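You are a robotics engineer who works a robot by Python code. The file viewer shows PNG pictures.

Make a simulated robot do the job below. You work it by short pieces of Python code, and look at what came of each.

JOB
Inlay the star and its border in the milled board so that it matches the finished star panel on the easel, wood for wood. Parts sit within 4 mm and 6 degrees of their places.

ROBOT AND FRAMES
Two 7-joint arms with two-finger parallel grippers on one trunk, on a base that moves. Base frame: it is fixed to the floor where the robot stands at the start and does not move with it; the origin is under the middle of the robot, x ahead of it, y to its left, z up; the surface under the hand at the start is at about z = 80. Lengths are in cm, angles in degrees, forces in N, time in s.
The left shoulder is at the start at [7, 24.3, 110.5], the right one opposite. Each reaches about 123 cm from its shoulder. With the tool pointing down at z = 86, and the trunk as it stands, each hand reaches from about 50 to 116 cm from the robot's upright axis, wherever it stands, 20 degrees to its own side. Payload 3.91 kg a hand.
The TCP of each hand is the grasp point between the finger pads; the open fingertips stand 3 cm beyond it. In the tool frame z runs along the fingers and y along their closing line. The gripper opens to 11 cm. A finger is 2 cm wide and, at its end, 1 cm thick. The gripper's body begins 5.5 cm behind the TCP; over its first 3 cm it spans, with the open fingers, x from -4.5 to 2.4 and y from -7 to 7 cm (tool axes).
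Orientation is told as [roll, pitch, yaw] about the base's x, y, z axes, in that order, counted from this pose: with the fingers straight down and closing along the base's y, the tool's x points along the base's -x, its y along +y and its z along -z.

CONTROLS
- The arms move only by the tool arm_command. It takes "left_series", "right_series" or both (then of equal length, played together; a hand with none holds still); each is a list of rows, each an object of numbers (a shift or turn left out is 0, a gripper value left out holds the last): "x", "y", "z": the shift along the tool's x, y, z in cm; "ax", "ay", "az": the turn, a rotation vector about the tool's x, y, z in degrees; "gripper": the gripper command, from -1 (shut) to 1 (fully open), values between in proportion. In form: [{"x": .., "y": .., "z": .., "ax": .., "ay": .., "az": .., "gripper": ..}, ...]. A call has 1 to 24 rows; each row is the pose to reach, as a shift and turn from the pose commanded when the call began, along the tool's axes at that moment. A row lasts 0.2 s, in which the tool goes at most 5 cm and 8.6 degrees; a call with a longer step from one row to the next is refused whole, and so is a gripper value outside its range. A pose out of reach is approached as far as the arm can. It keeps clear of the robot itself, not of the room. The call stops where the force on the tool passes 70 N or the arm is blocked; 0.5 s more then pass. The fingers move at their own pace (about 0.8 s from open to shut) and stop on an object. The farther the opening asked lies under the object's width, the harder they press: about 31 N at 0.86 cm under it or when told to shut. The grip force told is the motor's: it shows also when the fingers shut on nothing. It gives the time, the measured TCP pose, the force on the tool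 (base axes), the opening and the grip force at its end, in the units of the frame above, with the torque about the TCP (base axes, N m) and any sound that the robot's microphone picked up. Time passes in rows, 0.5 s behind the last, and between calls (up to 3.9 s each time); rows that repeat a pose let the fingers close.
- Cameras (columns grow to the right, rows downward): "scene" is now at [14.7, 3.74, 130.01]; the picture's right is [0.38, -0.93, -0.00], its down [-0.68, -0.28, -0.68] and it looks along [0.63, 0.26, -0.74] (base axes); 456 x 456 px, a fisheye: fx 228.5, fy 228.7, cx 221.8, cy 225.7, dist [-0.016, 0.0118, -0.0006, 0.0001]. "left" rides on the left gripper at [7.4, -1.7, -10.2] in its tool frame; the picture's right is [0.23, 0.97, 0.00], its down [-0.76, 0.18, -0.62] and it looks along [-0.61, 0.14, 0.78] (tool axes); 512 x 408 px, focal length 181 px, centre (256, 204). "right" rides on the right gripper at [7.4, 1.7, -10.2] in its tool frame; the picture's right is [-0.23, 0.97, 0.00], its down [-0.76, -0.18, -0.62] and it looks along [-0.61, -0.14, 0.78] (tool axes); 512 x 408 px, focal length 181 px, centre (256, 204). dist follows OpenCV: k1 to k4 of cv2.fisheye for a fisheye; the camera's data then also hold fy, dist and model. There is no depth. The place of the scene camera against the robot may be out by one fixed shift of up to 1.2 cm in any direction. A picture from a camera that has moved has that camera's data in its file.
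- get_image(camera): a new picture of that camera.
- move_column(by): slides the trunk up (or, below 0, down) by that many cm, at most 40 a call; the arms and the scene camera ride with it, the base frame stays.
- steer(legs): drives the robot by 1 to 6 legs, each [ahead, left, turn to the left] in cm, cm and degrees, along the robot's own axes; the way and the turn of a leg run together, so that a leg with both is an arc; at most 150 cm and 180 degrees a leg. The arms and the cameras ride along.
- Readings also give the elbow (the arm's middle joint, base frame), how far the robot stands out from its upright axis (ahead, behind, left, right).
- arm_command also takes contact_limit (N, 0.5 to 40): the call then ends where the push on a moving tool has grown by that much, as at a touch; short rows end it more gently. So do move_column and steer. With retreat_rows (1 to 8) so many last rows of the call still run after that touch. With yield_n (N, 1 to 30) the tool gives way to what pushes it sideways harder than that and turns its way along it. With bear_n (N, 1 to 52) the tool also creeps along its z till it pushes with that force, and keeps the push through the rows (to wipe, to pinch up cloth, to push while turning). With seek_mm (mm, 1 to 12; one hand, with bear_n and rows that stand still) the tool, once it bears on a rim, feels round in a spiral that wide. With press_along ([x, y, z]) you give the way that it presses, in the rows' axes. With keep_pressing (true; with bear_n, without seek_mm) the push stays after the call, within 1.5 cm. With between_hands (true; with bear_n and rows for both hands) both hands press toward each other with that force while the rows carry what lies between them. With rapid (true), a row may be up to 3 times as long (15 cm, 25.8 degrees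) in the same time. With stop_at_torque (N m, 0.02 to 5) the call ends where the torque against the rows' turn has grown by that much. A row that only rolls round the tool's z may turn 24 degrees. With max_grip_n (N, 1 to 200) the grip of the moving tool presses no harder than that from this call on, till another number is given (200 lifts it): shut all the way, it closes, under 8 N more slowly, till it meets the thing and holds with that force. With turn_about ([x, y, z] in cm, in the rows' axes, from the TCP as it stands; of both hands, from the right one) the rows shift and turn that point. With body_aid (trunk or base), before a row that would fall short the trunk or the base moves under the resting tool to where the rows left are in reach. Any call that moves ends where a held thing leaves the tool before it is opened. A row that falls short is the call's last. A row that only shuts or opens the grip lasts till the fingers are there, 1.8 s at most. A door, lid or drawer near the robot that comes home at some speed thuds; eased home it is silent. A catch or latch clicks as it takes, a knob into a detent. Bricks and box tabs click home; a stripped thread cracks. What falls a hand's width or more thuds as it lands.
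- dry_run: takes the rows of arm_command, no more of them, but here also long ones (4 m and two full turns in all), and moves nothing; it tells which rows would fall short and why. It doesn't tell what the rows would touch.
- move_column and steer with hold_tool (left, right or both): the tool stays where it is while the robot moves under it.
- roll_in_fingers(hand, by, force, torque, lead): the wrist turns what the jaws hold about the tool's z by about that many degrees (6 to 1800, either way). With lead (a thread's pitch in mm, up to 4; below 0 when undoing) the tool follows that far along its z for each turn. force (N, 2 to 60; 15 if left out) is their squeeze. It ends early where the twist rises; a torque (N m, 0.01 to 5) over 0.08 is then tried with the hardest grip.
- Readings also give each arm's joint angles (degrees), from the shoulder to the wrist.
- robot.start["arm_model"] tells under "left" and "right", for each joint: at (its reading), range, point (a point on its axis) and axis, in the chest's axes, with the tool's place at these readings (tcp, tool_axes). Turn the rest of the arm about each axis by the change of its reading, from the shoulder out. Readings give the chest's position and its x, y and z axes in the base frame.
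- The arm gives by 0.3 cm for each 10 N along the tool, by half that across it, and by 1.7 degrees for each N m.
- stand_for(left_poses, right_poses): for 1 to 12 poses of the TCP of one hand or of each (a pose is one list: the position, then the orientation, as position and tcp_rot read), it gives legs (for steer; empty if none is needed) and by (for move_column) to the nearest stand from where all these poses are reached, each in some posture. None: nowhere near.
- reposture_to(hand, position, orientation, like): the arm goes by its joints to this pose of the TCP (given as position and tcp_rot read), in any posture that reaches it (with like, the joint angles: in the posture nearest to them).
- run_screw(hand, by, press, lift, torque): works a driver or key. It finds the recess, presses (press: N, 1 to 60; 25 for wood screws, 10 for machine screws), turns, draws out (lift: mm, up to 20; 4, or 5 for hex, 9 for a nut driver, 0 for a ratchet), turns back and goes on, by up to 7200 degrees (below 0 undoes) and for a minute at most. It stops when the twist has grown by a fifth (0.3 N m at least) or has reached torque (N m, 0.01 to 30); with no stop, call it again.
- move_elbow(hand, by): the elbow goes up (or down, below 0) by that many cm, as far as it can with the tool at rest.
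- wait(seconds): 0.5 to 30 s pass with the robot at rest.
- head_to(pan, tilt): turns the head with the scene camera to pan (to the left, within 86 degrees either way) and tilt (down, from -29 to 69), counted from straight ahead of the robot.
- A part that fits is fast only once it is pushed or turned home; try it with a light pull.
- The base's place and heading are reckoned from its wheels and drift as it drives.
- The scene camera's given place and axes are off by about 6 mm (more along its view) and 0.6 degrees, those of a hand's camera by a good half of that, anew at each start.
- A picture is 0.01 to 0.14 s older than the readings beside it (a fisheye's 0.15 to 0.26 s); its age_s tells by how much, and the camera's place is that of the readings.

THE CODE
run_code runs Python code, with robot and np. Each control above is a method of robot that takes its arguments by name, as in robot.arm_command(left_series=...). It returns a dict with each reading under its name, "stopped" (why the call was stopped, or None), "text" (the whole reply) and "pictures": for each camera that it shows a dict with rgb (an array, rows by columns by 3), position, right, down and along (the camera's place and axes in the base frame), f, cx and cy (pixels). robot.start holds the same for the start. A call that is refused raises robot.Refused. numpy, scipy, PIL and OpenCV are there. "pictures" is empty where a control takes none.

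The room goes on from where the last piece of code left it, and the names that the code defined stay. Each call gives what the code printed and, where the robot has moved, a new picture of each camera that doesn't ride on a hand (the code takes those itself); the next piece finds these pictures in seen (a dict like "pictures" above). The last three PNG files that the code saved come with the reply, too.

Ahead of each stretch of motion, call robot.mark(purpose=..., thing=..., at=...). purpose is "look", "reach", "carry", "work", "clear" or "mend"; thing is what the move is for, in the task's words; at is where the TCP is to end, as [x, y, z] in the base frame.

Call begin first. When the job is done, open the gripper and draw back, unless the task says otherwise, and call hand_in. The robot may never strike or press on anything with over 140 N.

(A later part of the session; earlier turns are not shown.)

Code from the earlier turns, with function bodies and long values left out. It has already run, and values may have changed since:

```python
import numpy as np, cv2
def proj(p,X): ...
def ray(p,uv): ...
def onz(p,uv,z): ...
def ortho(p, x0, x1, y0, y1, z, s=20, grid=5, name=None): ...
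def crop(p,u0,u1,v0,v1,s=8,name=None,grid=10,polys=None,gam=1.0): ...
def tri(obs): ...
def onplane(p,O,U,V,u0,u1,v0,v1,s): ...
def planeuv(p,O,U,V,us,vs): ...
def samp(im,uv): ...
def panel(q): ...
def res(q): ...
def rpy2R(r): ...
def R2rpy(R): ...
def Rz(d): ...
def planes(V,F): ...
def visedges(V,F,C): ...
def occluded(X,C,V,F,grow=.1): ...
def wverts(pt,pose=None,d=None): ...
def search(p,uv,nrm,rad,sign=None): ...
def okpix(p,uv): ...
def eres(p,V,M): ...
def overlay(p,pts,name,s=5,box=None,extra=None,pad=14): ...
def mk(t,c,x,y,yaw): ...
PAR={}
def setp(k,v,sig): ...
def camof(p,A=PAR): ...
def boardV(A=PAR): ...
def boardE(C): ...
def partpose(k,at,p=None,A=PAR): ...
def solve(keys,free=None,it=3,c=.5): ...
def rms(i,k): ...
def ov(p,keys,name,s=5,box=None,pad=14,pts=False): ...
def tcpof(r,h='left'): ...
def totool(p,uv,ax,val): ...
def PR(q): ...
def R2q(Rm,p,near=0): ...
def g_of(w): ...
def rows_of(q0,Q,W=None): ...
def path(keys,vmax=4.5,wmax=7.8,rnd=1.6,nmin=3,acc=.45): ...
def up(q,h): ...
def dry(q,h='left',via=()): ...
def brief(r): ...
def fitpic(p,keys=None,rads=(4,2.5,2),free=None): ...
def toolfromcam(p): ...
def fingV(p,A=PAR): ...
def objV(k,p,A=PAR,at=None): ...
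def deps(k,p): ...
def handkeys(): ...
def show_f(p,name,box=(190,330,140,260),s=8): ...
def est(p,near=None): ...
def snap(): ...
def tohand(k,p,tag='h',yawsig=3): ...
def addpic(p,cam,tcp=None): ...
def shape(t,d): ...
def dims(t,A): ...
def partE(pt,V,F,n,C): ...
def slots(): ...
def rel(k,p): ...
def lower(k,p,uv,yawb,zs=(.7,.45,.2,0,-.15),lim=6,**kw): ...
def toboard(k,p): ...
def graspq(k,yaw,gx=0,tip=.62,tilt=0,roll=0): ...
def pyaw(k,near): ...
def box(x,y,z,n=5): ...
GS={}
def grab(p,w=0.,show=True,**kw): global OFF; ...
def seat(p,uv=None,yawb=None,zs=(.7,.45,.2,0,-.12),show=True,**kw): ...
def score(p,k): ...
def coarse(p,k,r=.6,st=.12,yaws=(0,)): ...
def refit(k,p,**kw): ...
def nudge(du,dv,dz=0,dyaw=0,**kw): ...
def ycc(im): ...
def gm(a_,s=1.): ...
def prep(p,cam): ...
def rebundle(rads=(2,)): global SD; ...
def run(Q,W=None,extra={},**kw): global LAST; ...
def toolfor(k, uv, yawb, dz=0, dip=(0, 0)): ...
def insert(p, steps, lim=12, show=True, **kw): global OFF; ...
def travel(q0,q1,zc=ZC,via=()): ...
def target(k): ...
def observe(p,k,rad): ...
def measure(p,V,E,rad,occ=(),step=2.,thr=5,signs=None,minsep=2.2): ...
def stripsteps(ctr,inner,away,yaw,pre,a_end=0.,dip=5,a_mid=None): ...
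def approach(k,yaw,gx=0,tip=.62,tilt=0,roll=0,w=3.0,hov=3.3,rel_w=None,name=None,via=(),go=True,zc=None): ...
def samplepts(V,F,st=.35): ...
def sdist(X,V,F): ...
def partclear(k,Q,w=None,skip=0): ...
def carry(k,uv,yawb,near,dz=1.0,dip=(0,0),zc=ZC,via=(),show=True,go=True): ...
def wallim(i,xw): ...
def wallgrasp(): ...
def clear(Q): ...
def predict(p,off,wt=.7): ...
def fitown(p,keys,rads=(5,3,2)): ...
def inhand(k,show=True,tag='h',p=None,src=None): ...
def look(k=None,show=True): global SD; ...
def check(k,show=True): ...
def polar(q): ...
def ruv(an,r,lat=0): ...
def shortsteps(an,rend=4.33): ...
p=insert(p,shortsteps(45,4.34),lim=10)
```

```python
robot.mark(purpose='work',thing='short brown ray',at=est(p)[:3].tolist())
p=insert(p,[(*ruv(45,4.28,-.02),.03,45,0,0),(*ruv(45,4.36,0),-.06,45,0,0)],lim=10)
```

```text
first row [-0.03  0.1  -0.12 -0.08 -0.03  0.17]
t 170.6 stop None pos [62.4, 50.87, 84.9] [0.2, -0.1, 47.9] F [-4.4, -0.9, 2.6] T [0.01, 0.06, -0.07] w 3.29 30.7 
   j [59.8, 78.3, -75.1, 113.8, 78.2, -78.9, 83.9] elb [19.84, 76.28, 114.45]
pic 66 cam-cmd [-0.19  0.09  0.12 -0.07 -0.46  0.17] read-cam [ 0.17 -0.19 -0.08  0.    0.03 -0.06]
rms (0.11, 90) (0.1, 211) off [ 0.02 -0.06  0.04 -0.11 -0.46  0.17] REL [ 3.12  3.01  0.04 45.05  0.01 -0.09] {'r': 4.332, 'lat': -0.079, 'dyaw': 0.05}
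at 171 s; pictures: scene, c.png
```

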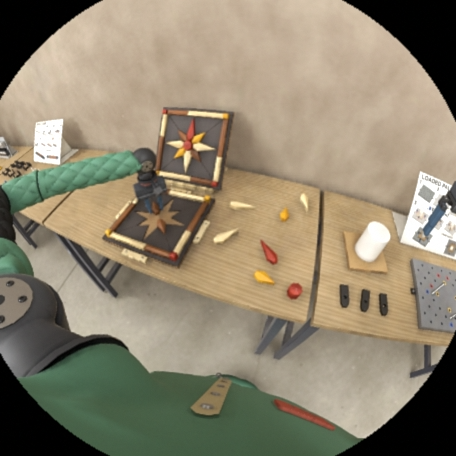

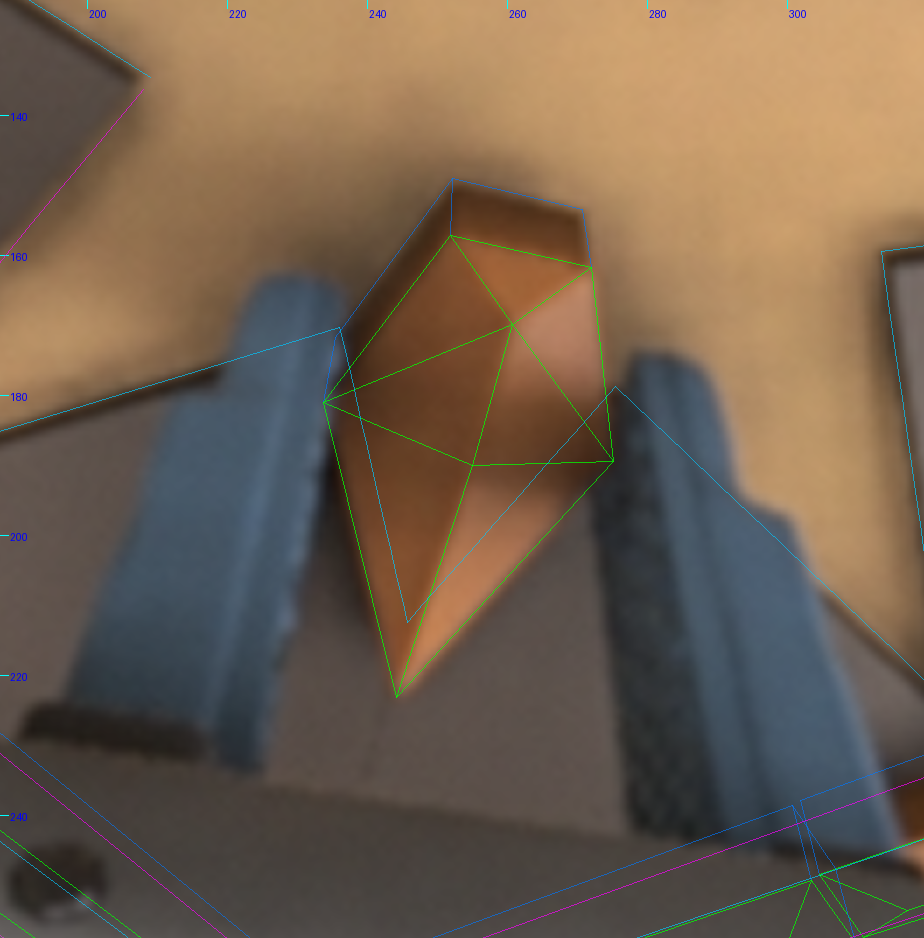

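```python
toboard('bR2',p);OFF=np.array([0,.12,.3,-.15,-.25,.35])
if approach('yR2',77,tip=.65,rel_w=4.4,name='short yellow ray',hov=2.8,w=4.4): p=target('yR2')
```

```text
rows 16 clear (12.72, 31.03) (33.48, 45.25) g [50.47  6.42 83.61 76.49  0.    0.  ]
t 174.9 stop None pos [50.48, 6.1, 86.31] [-0.1, 0.0, 76.6] F [0.5, 1.6, -0.6] T [0.0, 0.01, -0.02] w 4.38 0.1 
   j [62.1, 39.7, -81.2, 132.7, 67.4, -97.1, 166.5] elb [45.97, 55.92, 101.0]
pic 67 cam-cmd [ 0.12 -0.1   0.29  0.08 -0.33  0.23] read-cam [-0.11 -0.1  -0.09 -0.12  0.06  0.02]
{'rR': (0.22, 100), 'yR2': (0.22, 101)}
off [ 0.17 -0.1   0.29 -0.03 -0.35  0.22] sd [0.03 0.03 0.04 0.08 0.07 0.07]
yR2@t [  50.46    6.42 -103.49] [0.02 0.02 0.08]
coarse yR2 [0. 0. 0.] 6.33
at 175 s; pictures: scene, a.png
```

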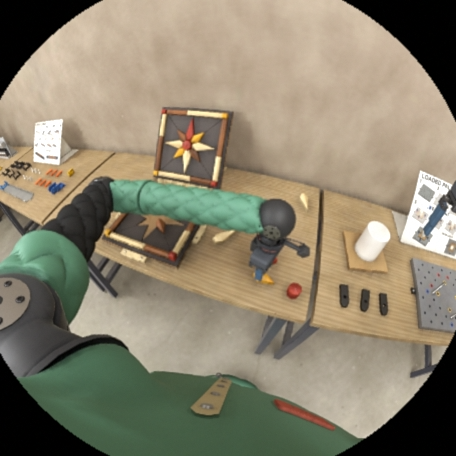

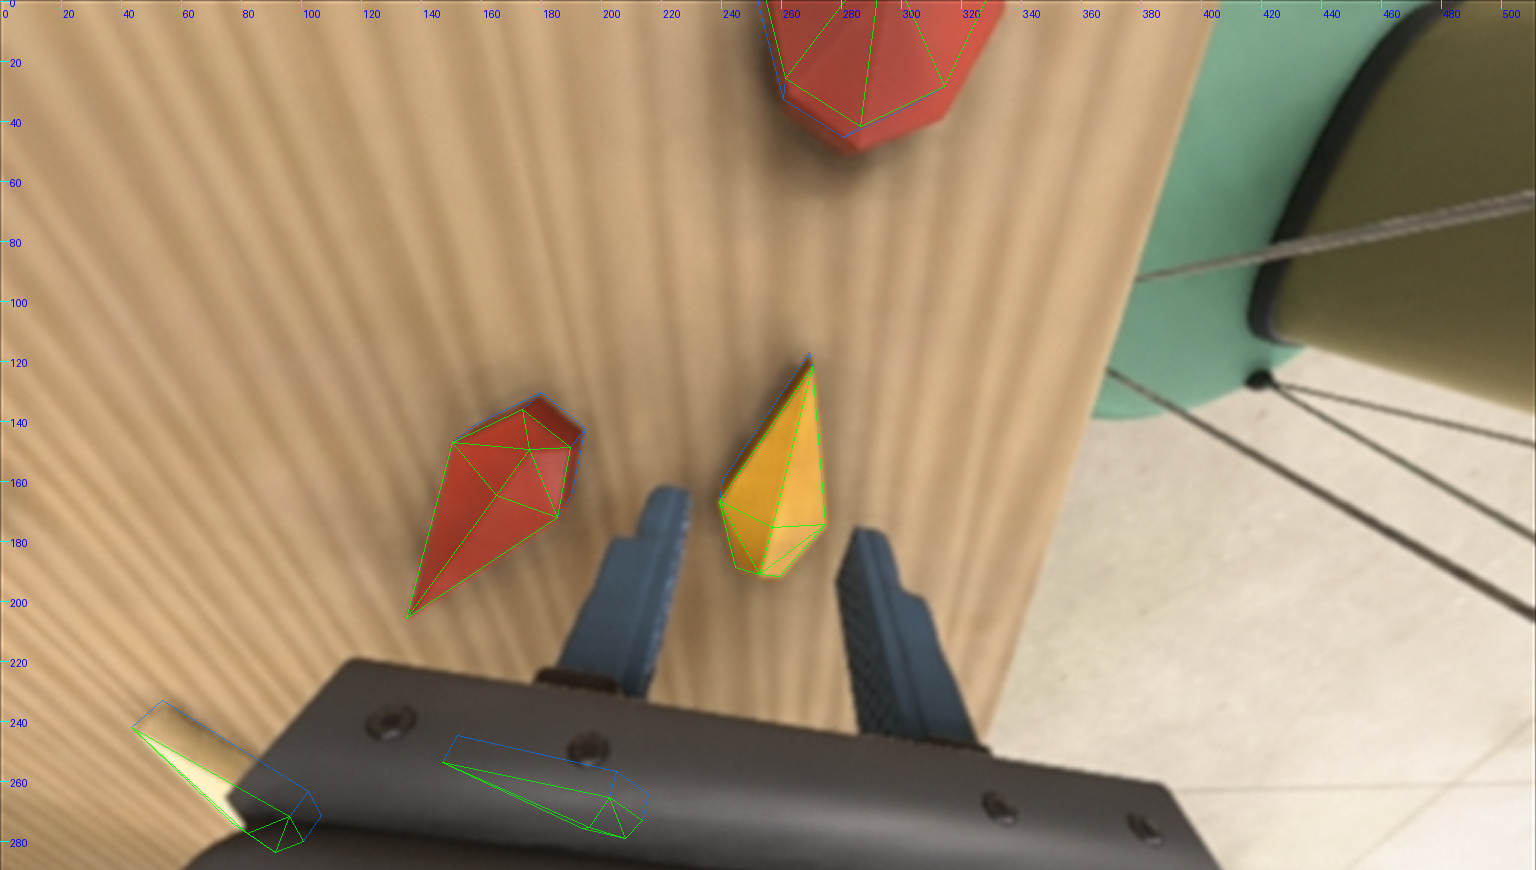

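```python
p=grab(p)
OFFB=np.array([.12,.08,0,0,-.35,.35])
p=carry('yR2',ruv(135,3.6),135,near=-43,dz=1.1);print(polar(rel('yR2',p)),polar(np.r_[PAR['bR2@b'][:2],0,PAR['bR2@b'][2]]))
```

```text
corr [-0.18  0.22 -2.77 -0.1   0.1   0.13] clear (33.49, 45.26)
t 177.1 stop None pos [50.26, 6.45, 83.58] [0.1, -0.1, 76.6] F [0.2, 0.0, 0.5] T [-0.02, -0.04, 0.0] w 3.24 31.4 
   j [60.6, 40.2, -83.1, 131.8, 64.7, -95.3, 165.6] elb [45.15, 56.31, 100.02]
pic 68 cam-cmd [ 0.06  0.1   0.17  0.1  -0.23  0.17] read-cam [-0.09 -0.17  0.06 -0.04  0.    0.12]
{'cR2': (0.71, 12), 'rR': (0.24, 108)} off [ 0.05 -0.04  0.24  0.13 -0.25  0.23]
in hand from table pose [ 0.04 -0.13  3.45] yaw off 0.1623132697757228
coarse yR2 [0. 0. 0. 0. 0. 0.] 5.78
yR2@h [-0.02 -0.    3.44 -0.11 -0.05 -0.09] [0.03 0.02 0.04 0.38 0.39 0.31] (0.12, 117)
rows 20 clear (18.24, 36.77) (17.59, 36.61) {'easel': 19.7} q [ 56.82  50.28  85.94 -42.76  -0.09   0.02]
t 182.3 stop None pos [56.87, 50.32, 86.06] [0.1, -0.1, -42.8] F [-0.8, 0.0, -0.5] T [0.05, 0.0, -0.01] w 3.24 31.5 
   j [62.6, 83.5, -79.5, 121.1, 78.2, -77.0, -4.1] elb [16.0, 77.75, 117.18]
pic 69 cam-cmd [ 0.24  0.18  0.07  0.08 -0.21  0.18] read-cam [-0.07 -0.05  0.05 -0.13 -0.04  0.01]
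{'bL2': (0.15, 145), 'cL2': (0.14, 102), 'cS1': (0.08, 35), 'cS2': (0.44, 92), 'bS1': (0.3, 141), 'bS2': (0.18, 22), 'rB1': (0.41, 22), 'rB2': (0.26, 20), 'rR': (0.15, 7), 'bR1': (0.22, 52), 'bR2': (0.07, 14), 'yR2': (0.21, 116), 'board': (0.12, 167)}
off [ 0.23  0.15  0.02  0.03 -0.21  0.19] sd [0.02 0.02 0.02 0.05 0.03 0.03]
yR2@h [-0.   -0.02  3.43  0.02 -0.11  0.14] [0.03 0.01 0.04 0.36 0.38 0.23]
rel [ -2.45   2.62   1.14 134.78  -0.    -0.13] target [-2.55  2.55] 135
{'r': 3.585, 'lat': -0.122, 'dyaw': -0.22} {'r': 4.366, 'lat': 0.022, 'dyaw': 0.2}
at 182 s; pictures: scene, b.png, a.png
```

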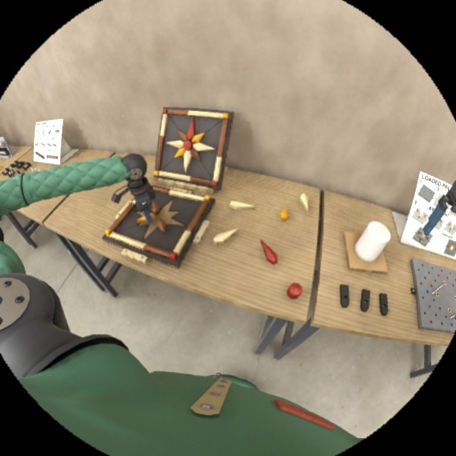

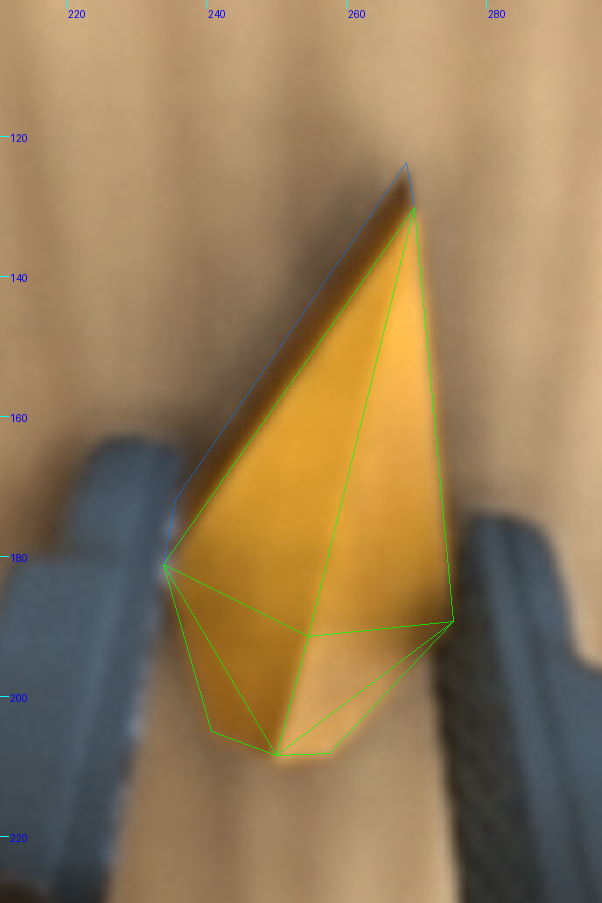

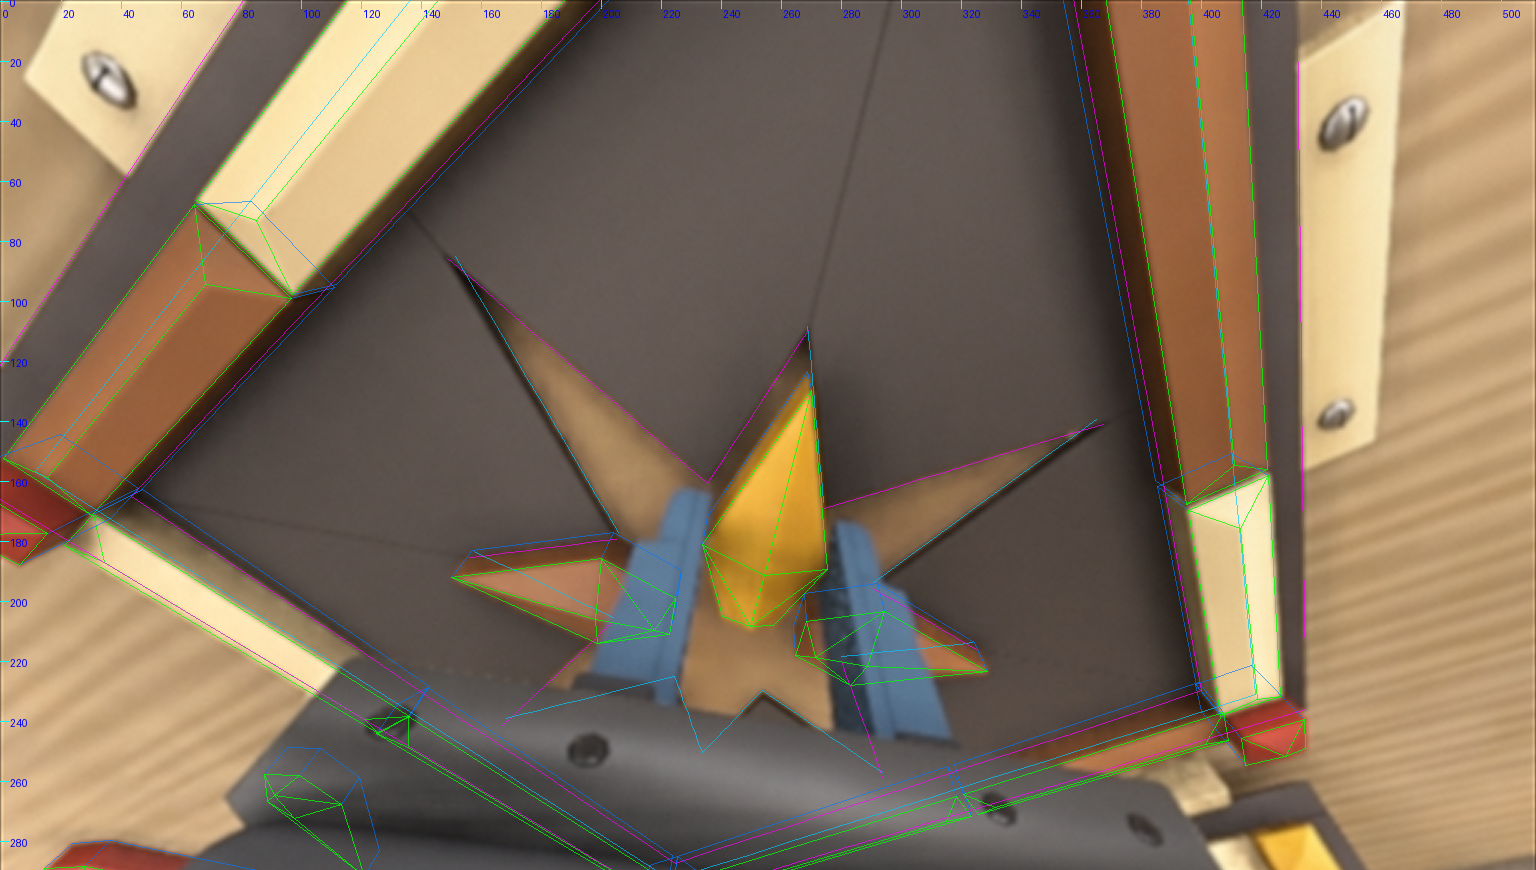

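```python
def shortsteps(an,rend=4.37): return [(*ruv(an,r_),z,an,0,0) for r_,z in((3.6,.55),(3.68,.15),(3.95,.04),(4.22,-.03),(rend,-.11))]
p=insert(p,shortsteps(135),lim=10)
```

```text
first row [-0.09 -0.08 -0.59  0.22 -0.    0.13]
t 183.6 stop None pos [56.19, 50.61, 84.84] [0.1, -0.1, -42.8] F [-0.2, -0.8, 0.4] T [-0.01, -0.01, 0.01] w 3.24 31.3 
   j [65.6, 84.1, -84.1, 121.2, 77.8, -75.3, -4.2] elb [15.48, 77.34, 117.56]
pic 70 cam-cmd [ 0.3   0.11  0.15 -0.13 -0.31  0.07] read-cam [-0.16 -0.13  0.   -0.13  0.06 -0.  ]
rms (0.39, 98) (0.12, 149) off [ 0.24  0.04  0.14 -0.19 -0.25  0.07] REL [ -3.08   2.98   0.01 134.78  -0.04  -0.11] {'r': 4.283, 'lat': 0.066, 'dyaw': -0.22}
at 184 s; pictures: scene, c.png
```

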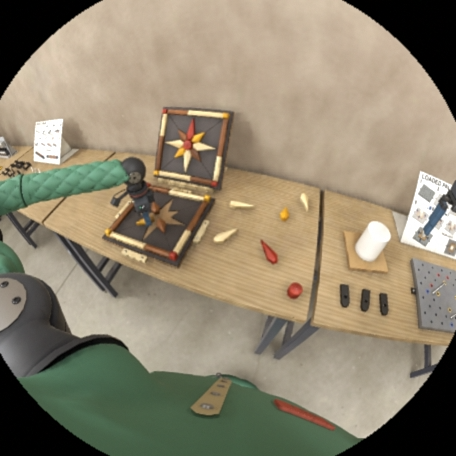

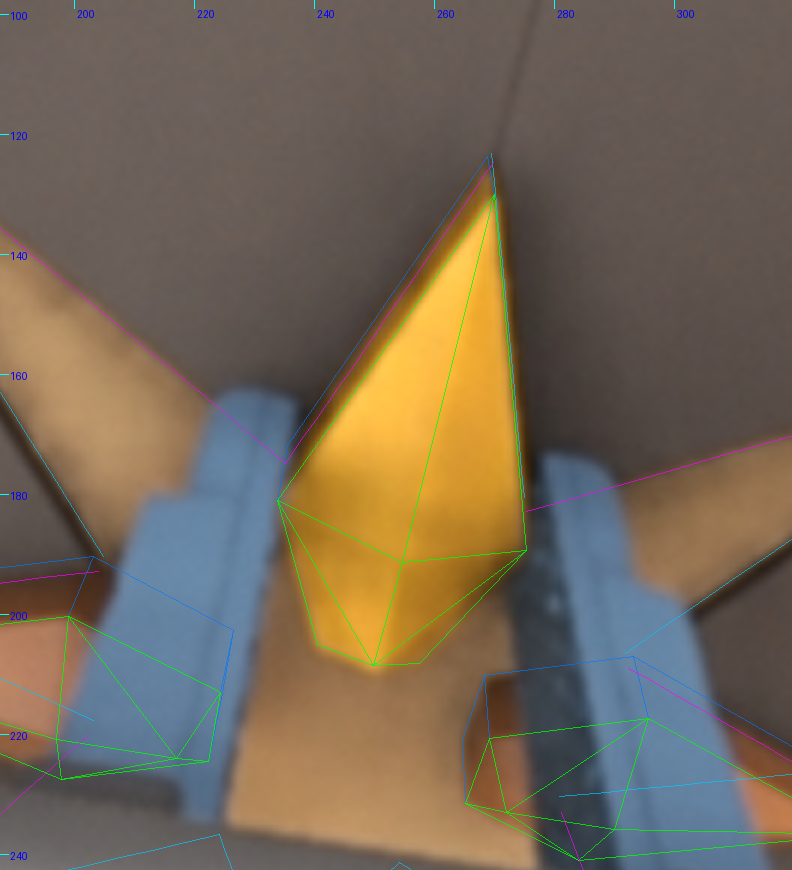

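```python
robot.mark(purpose='work',thing='short yellow ray',at=est(p)[:3].tolist())
d_=Rz(135)@[.13,-.06,0];nudge(d_[0],d_[1],0);OFF=est(p)-p['cmd'];p=check('yR2',show=False)
toboard('yR2',p);OFF=np.array([-.05,.05,.15,-.15,-.25,.35])
if approach('yR1',3,tip=.65,rel_w=4.4,name='short yellow ray',hov=2.8,w=4.4): p=target('yR1')
```

```text
t 184.0 stop None pos [55.97, 50.72, 84.88] [0.1, -0.1, -42.7] F [2.6, 0.5, 4.7] T [0.07, 0.01, -0.02] w 3.24 31.1 
   j [65.5, 84.3, -84.1, 121.3, 77.8, -75.2, -4.3] elb [15.68, 77.67, 117.55]
pic 71 cam-cmd [ 0.26  0.07  0.18 -0.1  -0.25  0.04] read-cam [-0.28 -0.12  0.01 -0.06 -0.    0.03]
rms (0.38, 109) (0.1, 147) off [ 0.25 -0.02  0.14 -0.17 -0.22  0.09] REL [ -3.12   3.06   0.01 134.8   -0.01  -0.1 ] {'r': 4.369, 'lat': 0.046, 'dyaw': -0.2}
rows 17 clear (11.78, 19.47) (21.37, 19.49) g [78.3   5.28 83.63  3.41  0.    0.  ]
t 188.5 stop None pos [78.25, 5.08, 86.54] [-0.1, 0.0, 3.6] F [-0.2, -1.5, -0.6] T [0.01, -0.04, 0.01] w 4.37 0.1 
   j [71.7, 31.2, -81.4, 97.4, 74.1, -90.5, 68.6] elb [52.92, 49.4, 106.45]
pic 72 cam-cmd [ 0.11  0.02  0.19  0.05 -0.41  0.35] read-cam [-0.21 -0.17  0.08 -0.    0.06 -0.01]
{'cR2': (0.3, 88), 'cR3': (0.13, 20), 'yR1': (0.19, 73), 'board': (0.22, 4)}
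off [-0.01 -0.    0.16  0.04 -0.41  0.36] sd [0.03 0.03 0.03 0.08 0.06 0.05]
yR1@t [78.31  5.28  3.39] [0.02 0.02 0.1 ]
coarse yR1 [0. 0. 0.] 4.92
at 189 s; pictures: scene, a.png
```

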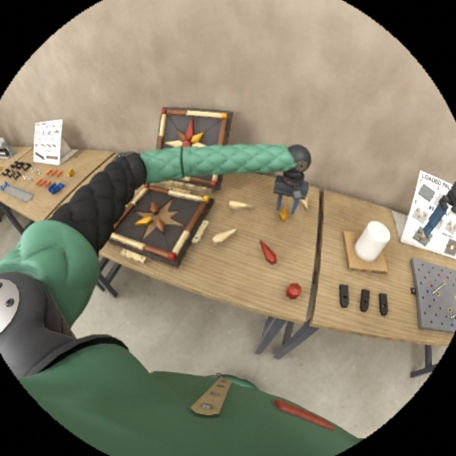

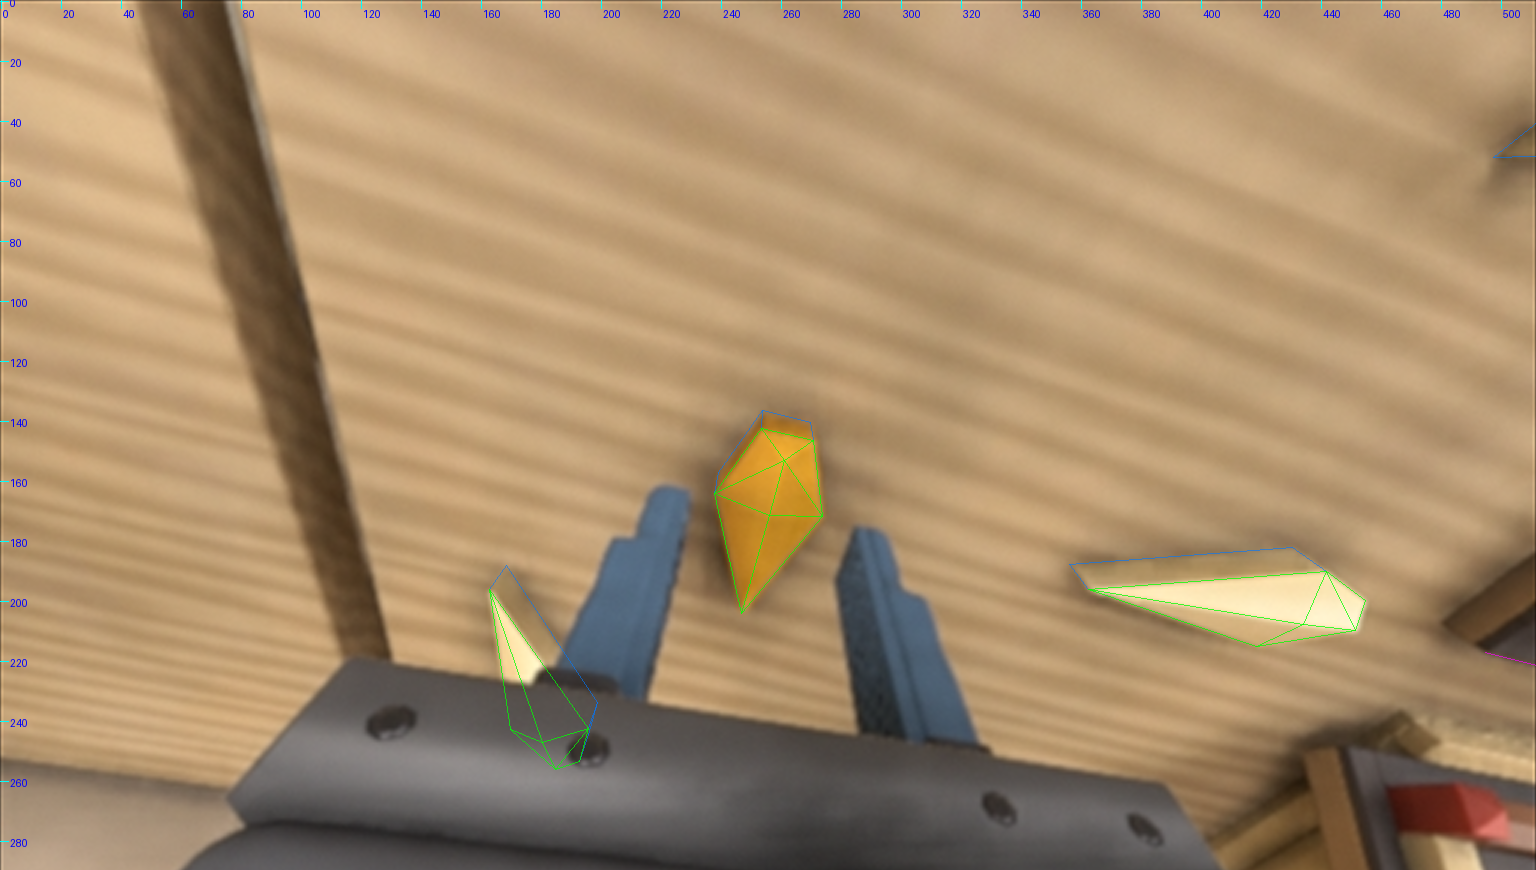

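```python
p=grab(p)
OFFB=np.array([.12,.1,0,0,-.3,.3])
p=carry('yR1',ruv(-45,3.6),-45,near=-43,dz=1.1)
def bp(k): return polar(np.r_[PAR[k+'@b'][:2],0,PAR[k+'@b'][2]])
print(polar(rel('yR1',p)),[bp(k) for k in('bR1','bR2','yR2')])
```

```text
corr [-0.04  0.05 -2.81 -0.21  0.16 -0.01] clear (21.37, 19.49)
t 190.2 stop None pos [78.24, 5.09, 83.72] [-0.1, 0.1, 3.1] F [-0.4, 0.7, 0.0] T [0.0, 0.0, -0.01] w 3.26 30.9 
   j [70.1, 30.9, -82.1, 96.3, 72.6, -89.1, 67.5] elb [52.76, 49.0, 104.74]
pic 73 cam-cmd [ 0.02  0.08  0.1  -0.13 -0.4   0.42] read-cam [-0.09 -0.27  0.15 -0.12 -0.12  0.03]
{'cR2': (0.33, 100)} off [ 0.07  0.06  0.17 -0.15 -0.39  0.4 ]
in hand from table pose [ 0.07 -0.06  3.52] yaw off -0.1898174790487559
coarse yR1 [-0.15  0.    0.    0.    0.    0.  ] 4.53
yR1@h [-0.03 -0.01  3.5   0.01 -0.03  0.1 ] [0.03 0.02 0.04 0.39 0.37 0.42] (0.18, 89)
rows 14 clear (10.31, 19.52) (13.12, 31.52) {'easel': 8.8} q [ 62.12  45.4   86.   -42.55   0.07   0.03]
t 194.1 stop None pos [62.06, 45.45, 85.94] [-0.2, -0.1, -42.5] F [-1.1, -0.6, 0.6] T [-0.03, -0.01, -0.02] w 3.26 31.1 
   j [68.4, 75.7, -83.3, 117.4, 78.5, -79.6, -0.1] elb [22.66, 75.84, 115.01]
pic 74 cam-cmd [ 0.31  0.17 -0.05  0.15 -0.53  0.47] read-cam [-0.24 -0.03 -0.01 -0.09 -0.05 -0.14]
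{'bL1': (0.11, 41), 'bL2': (0.86, 40), 'cL1': (0.46, 15), 'cS1': (0.1, 166), 'cS2': (0.4, 154), 'bS2': (0.17, 67), 'rB1': (0.38, 43), 'cR1': (0.07, 7), 'rR': (0.1, 49), 'bR1': (0.11, 102), 'bR2': (0.16, 105), 'yR1': (0.25, 85), 'yR2': (0.33, 165), 'board': (0.06, 116)}
off [ 0.21  0.27 -0.08  0.11 -0.5   0.39] sd [0.02 0.02 0.02 0.04 0.04 0.03]
yR1@h [-0.03 -0.01  3.48  0.04 -0.23  0.02] [0.03 0.01 0.03 0.38 0.34 0.27]
rel [  2.64  -2.39   1.06 -44.79  -0.35  -0.02] target [ 2.55 -2.55] -45
{'r': 3.554, 'lat': 0.178, 'dyaw': 0.21} [{'r': 4.374, 'lat': -0.019, 'dyaw': -0.02}, {'r': 4.389, 'lat': 0.026, 'dyaw': 0.09}, {'r': 4.396, 'lat': 0.021, 'dyaw': -0.32}]
at 194 s; pictures: scene, b.png, a.png
```

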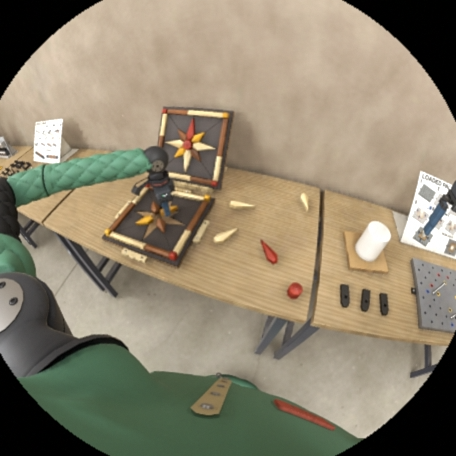

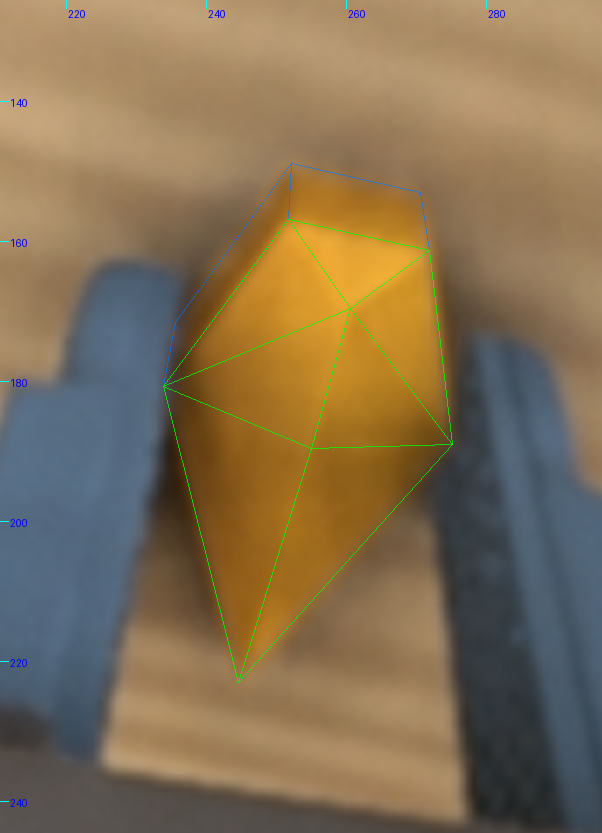

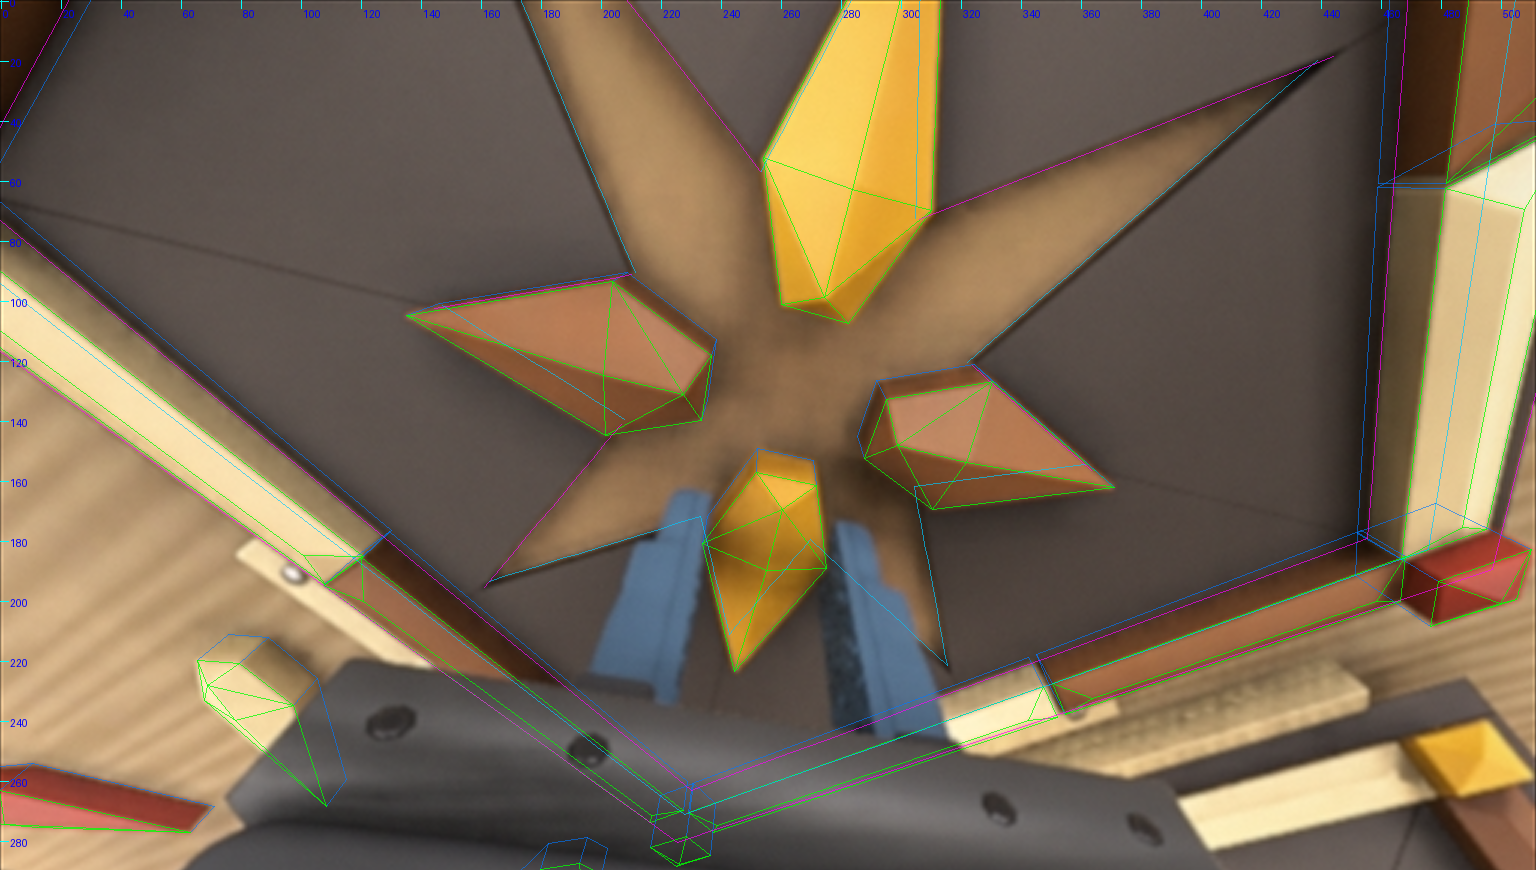

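```python
def insert(p,steps,lim=12,show=True,drift=(0,-.06,.03),**kw):
    global OFF
    k=GS['k'];e=est(p);OFF=e-p['cmd'];OFF[:3]+=drift;Q=[R2q(*toolfor(k,s[:2],s[3],s[2],s[4:6]),near=e[3])-OFF for s in steps]
    print('first row',Q[0]-p['cmd']);run(Q,contact_limit=lim,**kw);return check(k,show)
p=insert(p,shortsteps(-45,4.42),lim=10,drift=(0,-.1,.03))
```

```text
first row [-0.08 -0.08 -0.54 -0.21  0.35  0.04]
t 195.4 stop None pos [62.33, 44.82, 84.93] [0.4, 0.4, -42.9] F [0.3, 5.2, 2.6] T [0.14, -0.09, 0.02] w 3.26 30.9 
   j [67.7, 74.6, -83.6, 117.2, 76.9, -79.5, 0.6] elb [23.9, 75.19, 114.17]
pic 75 cam-cmd [ 0.07  0.19  0.09 -0.14 -0.07  0.16] read-cam [-0.26 -0.03  0.04  0.   -0.08  0.09]
rms (0.31, 90) (0.05, 134) off [ 0.    0.23  0.1  -0.13 -0.1   0.08] REL [  2.94  -3.04   0.04 -45.24   0.38  -0.32] {'r': 4.226, 'lat': -0.073, 'dyaw': -0.24}
at 195 s; pictures: scene, c.png
```

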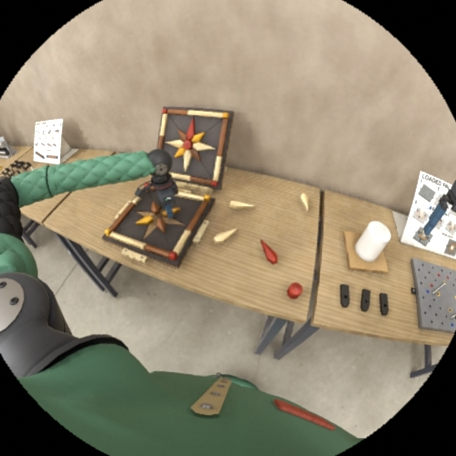

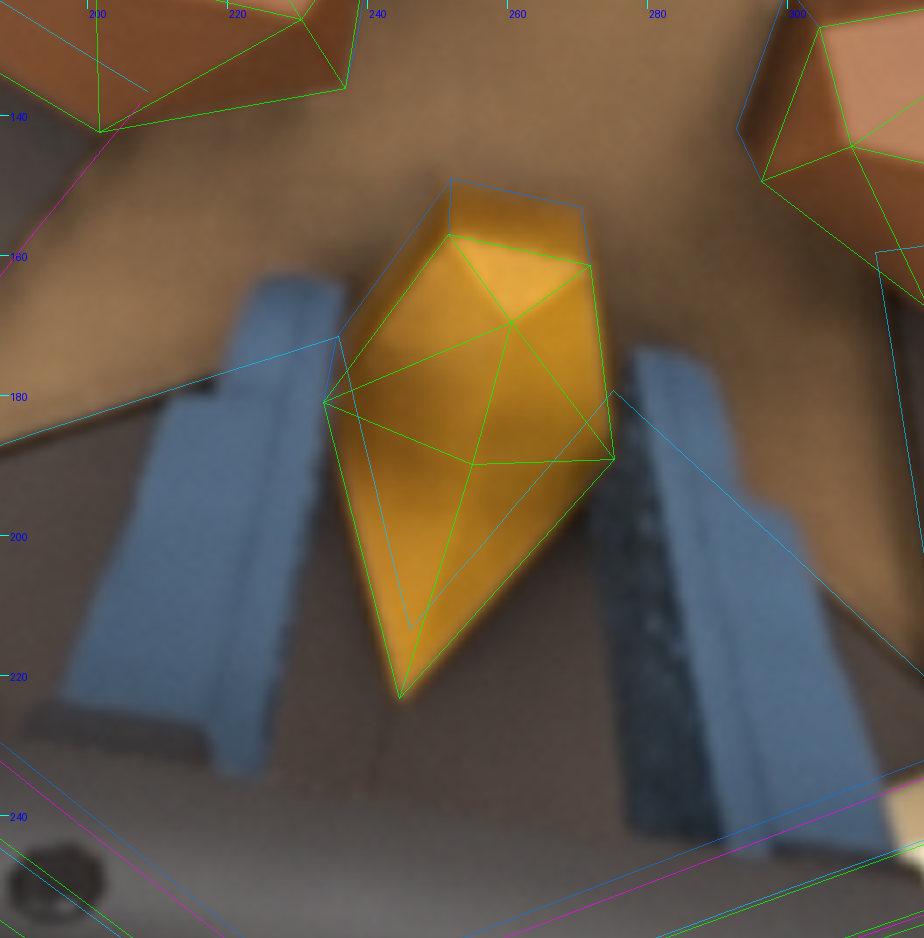

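```python
robot.mark(purpose='work',thing='short yellow ray',at=est(p)[:3].tolist())
nudge(.19,.0,.02);OFF=est(p)-p['cmd'];p=check('yR1',show=False)
```

```text
t 195.9 stop None pos [62.57, 44.72, 85.02] [0.4, 0.4, -42.9] F [-2.1, 4.9, 1.8] T [0.03, 0.0, -0.02] w 3.26 30.8 
   j [67.7, 74.5, -83.5, 117.0, 77.0, -79.5, 0.6] elb [23.89, 75.42, 114.45]
pic 76 cam-cmd [-0.05  0.19  0.13 -0.24 -0.17  0.19] read-cam [-0.09 -0.15  0.07  0.1   0.02  0.06]
rms (0.31, 88) (0.05, 139) off [-0.12  0.18  0.08 -0.14 -0.04  0.06] REL [  3.01  -3.08   0.04 -45.25   0.44  -0.35] {'r': 4.306, 'lat': -0.048, 'dyaw': -0.25}
at 196 s; pictures: scene
```

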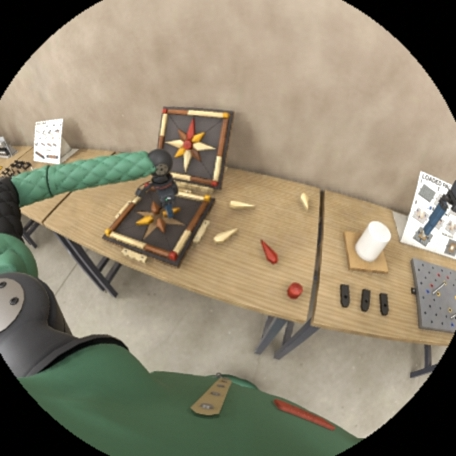

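```python
toboard('yR1',p);OFF=np.array([-.05,.08,.1,-.2,-.25,.3])
if approach('cR2',-80,gx=1.95,tip=.62,rel_w=4.2,name='long cream ray',hov=2.8,w=4.2): p=target('cR2')
```

```text
rows 12 clear (6.54, 18.32) (7.27, 18.35) g [ 77.25  22.05  83.59 -80.36   0.    -0.  ]
t 199.5 stop None pos [77.07, 21.92, 86.25] [-0.2, 0.1, -80.4] F [-0.3, 0.9, -0.2] T [-0.02, 0.02, 0.01] w 4.17 0.1 
   j [73.7, 46.7, -84.4, 102.6, 77.4, -86.1, -24.6] elb [45.38, 60.94, 110.14]
pic 77 cam-cmd [-0.07  0.04  0.2  -0.24 -0.22  0.4 ] read-cam [-0.16 -0.09 -0.24  0.    0.03  0.12]
{'cR1': (0.15, 171), 'cR2': (0.29, 104), 'rR': (0.2, 68)}
off [-0.02  0.06  0.03 -0.24 -0.14  0.33] sd [0.03 0.03 0.03 0.07 0.07 0.05]
cR2@t [ 76.93  23.98 -80.38] [0.02 0.02 0.05]
coarse cR2 [0. 0. 0.] 6.79
at 200 s; pictures: scene, a.png
```

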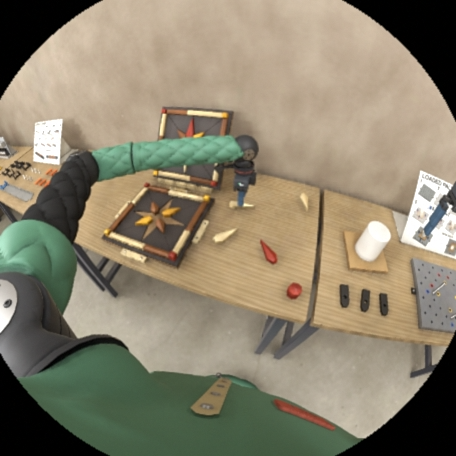

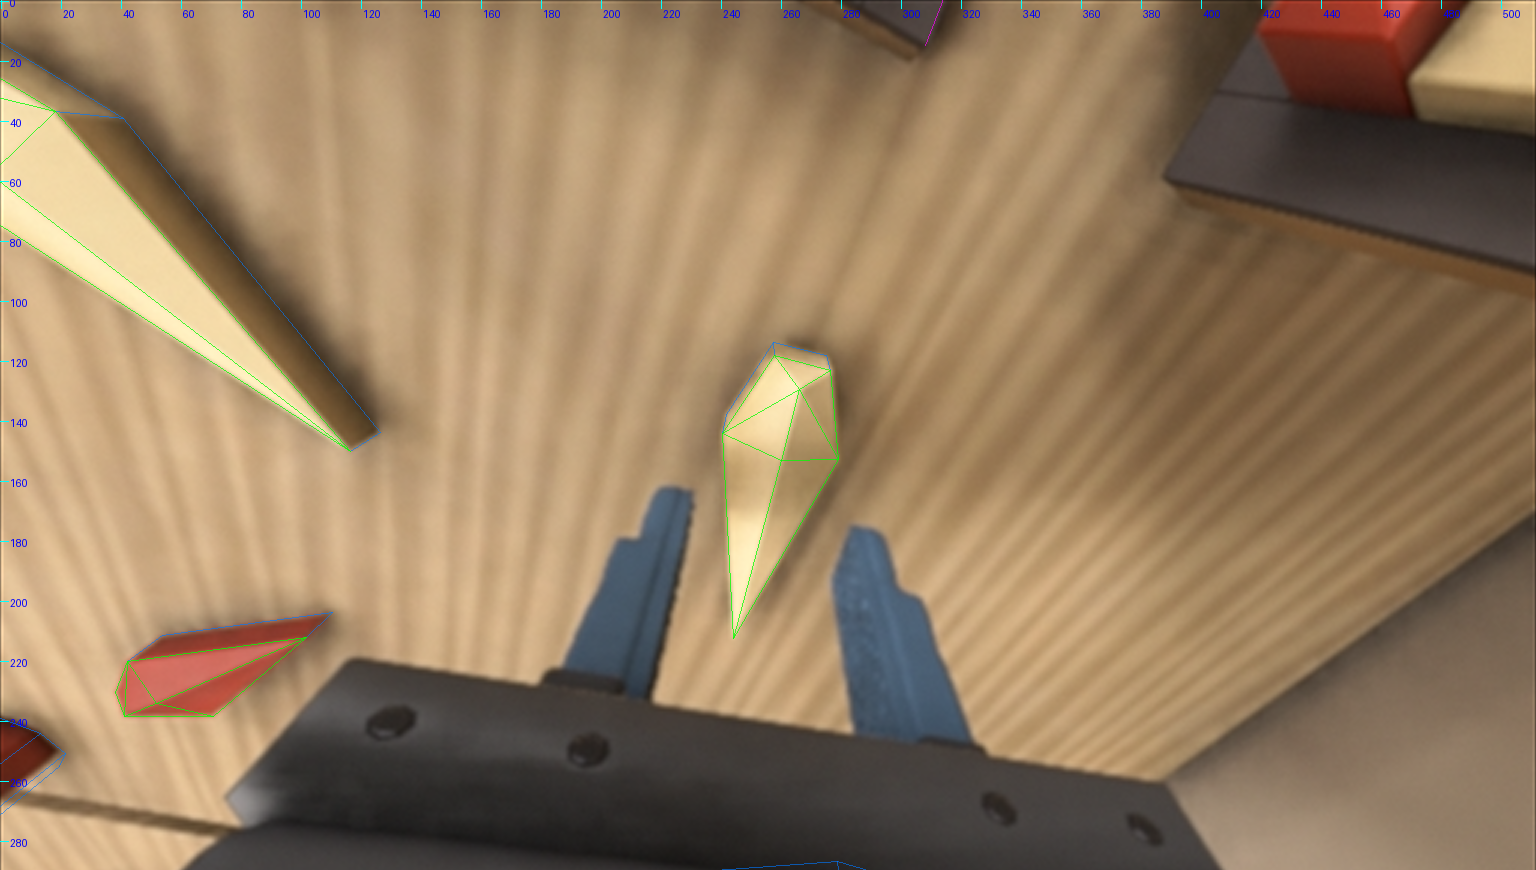

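```python
p=grab(p)
```

```text
corr [-0.03  0.02 -2.73  0.02 -0.11 -0.03] clear (7.27, 18.35)
t 201.0 stop None pos [77.15, 21.81, 83.68] [-0.1, -0.2, -80.4] F [-0.3, -0.5, 0.2] T [-0.07, -0.03, 0.03] w 2.8 31.3 
   j [71.9, 46.4, -84.8, 101.7, 76.0, -84.4, -25.0] elb [45.04, 60.87, 108.77]
pic 78 cam-cmd [-0.14  0.06  0.17 -0.29 -0.15  0.49] read-cam [ 0.02 -0.24 -0.05  0.02 -0.2  -0.09]
{'cR1': (0.17, 99), 'rR': (0.11, 75)} off [ 0.01  0.05  0.09 -0.25 -0.17  0.47]
in hand from table pose [ 1.96 -0.01  3.55] yaw off -0.007945944670808558
coarse cR2 [0. 0. 0. 0. 0. 0.] 6.54
cR2@h [ 1.98 -0.01  3.55  0.19 -0.01  0.27] [0.02 0.01 0.03 0.38 0.34 0.16] (0.23, 118)
at 201 s; pictures: scene, b.png
```

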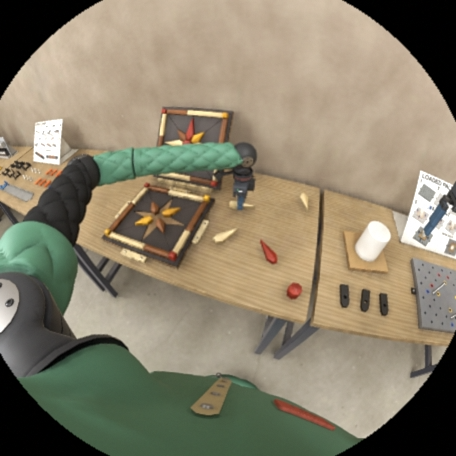

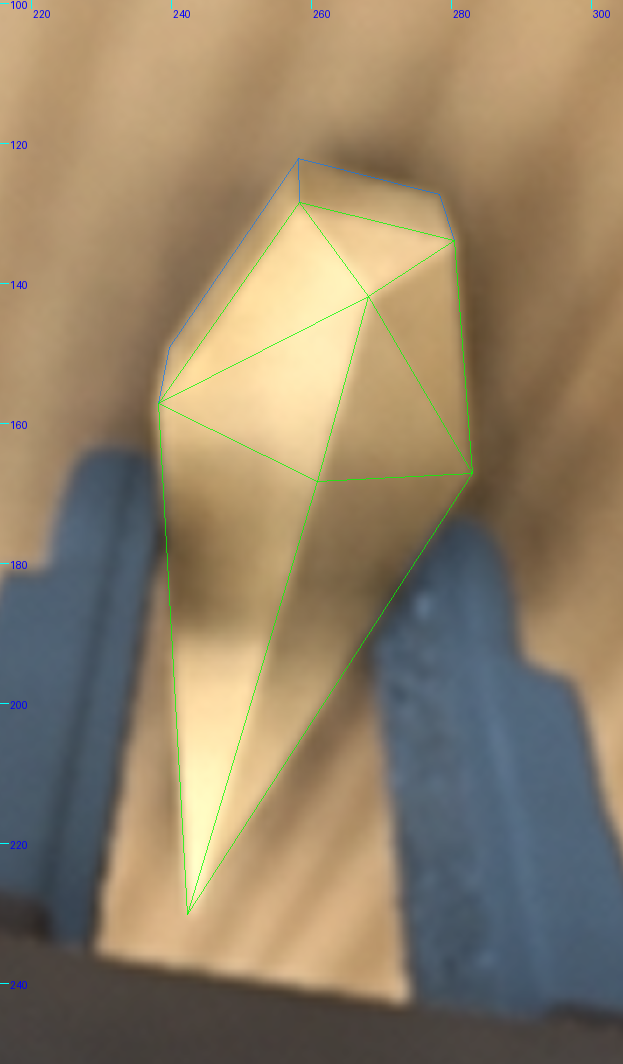

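```python
OFFB=np.array([.12,.15,0,0.05,-.35,.3])
p=carry('cR2',ruv(-90,4.8),-90,near=-88,dz=2.1)
print(polar(rel('cR2',p)),[bp(k) for k in('bR1','bR2','yR1','yR2')])
ov(p,['cR2','yR1','bR1','board'],'b.png',s=7,box=(190,340,80,245));
```

```text
rows 10 clear (7.54, 18.35) (16.68, 35.56) {'bR1': 0.7, 'yR1': 0.64, 'easel': 6.0} q [ 59.77  41.05  87.04 -87.41   0.01  -0.05]
t 204.1 stop None pos [59.85, 40.87, 86.96] [0.1, 0.0, -87.5] F [-0.4, -0.8, -0.7] T [0.04, -0.03, 0.0] w 2.8 31.0 
   j [69.9, 74.7, -84.8, 122.7, 77.3, -80.6, -38.6] elb [24.07, 75.26, 114.95]
pic 79 cam-cmd [ 0.16  0.07 -0.06 -0.01 -0.26  0.17] read-cam [ 0.03 -0.1  -0.01 -0.03 -0.1   0.08]
{'bL1': (0.46, 61), 'cL1': (0.27, 197), 'cL2': (0.2, 65), 'cS1': (0.18, 112), 'bS1': (0.14, 179), 'bS2': (0.16, 32), 'rB2': (0.28, 15), 'yB2': (0.27, 9), 'cR2': (0.29, 108), 'bR1': (0.11, 92), 'bR2': (0.18, 139), 'yR1': (0.37, 83), 'yR2': (0.47, 71), 'board': (0.03, 92)}
off [ 0.24  0.13 -0.03  0.   -0.32  0.09] sd [0.02 0.02 0.02 0.04 0.03 0.03]
cR2@h [ 1.99 -0.01  3.53  0.29 -0.19  0.3 ] [0.02 0.01 0.03 0.36 0.32 0.13]
rel [  0.14  -4.82   2.1  -90.09  -0.15  -0.12] target [ 0.  -4.8] -90
{'r': 4.817, 'lat': 0.142, 'dyaw': -0.09} [{'r': 4.379, 'lat': -0.018, 'dyaw': -0.02}, {'r': 4.39, 'lat': 0.014, 'dyaw': 0.07}, {'r': 4.4, 'lat': -0.011, 'dyaw': -0.27}, {'r': 4.386, 'lat': 0.012, 'dyaw': -0.2}]
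at 204 s; pictures: scene, a.png, b.png
```

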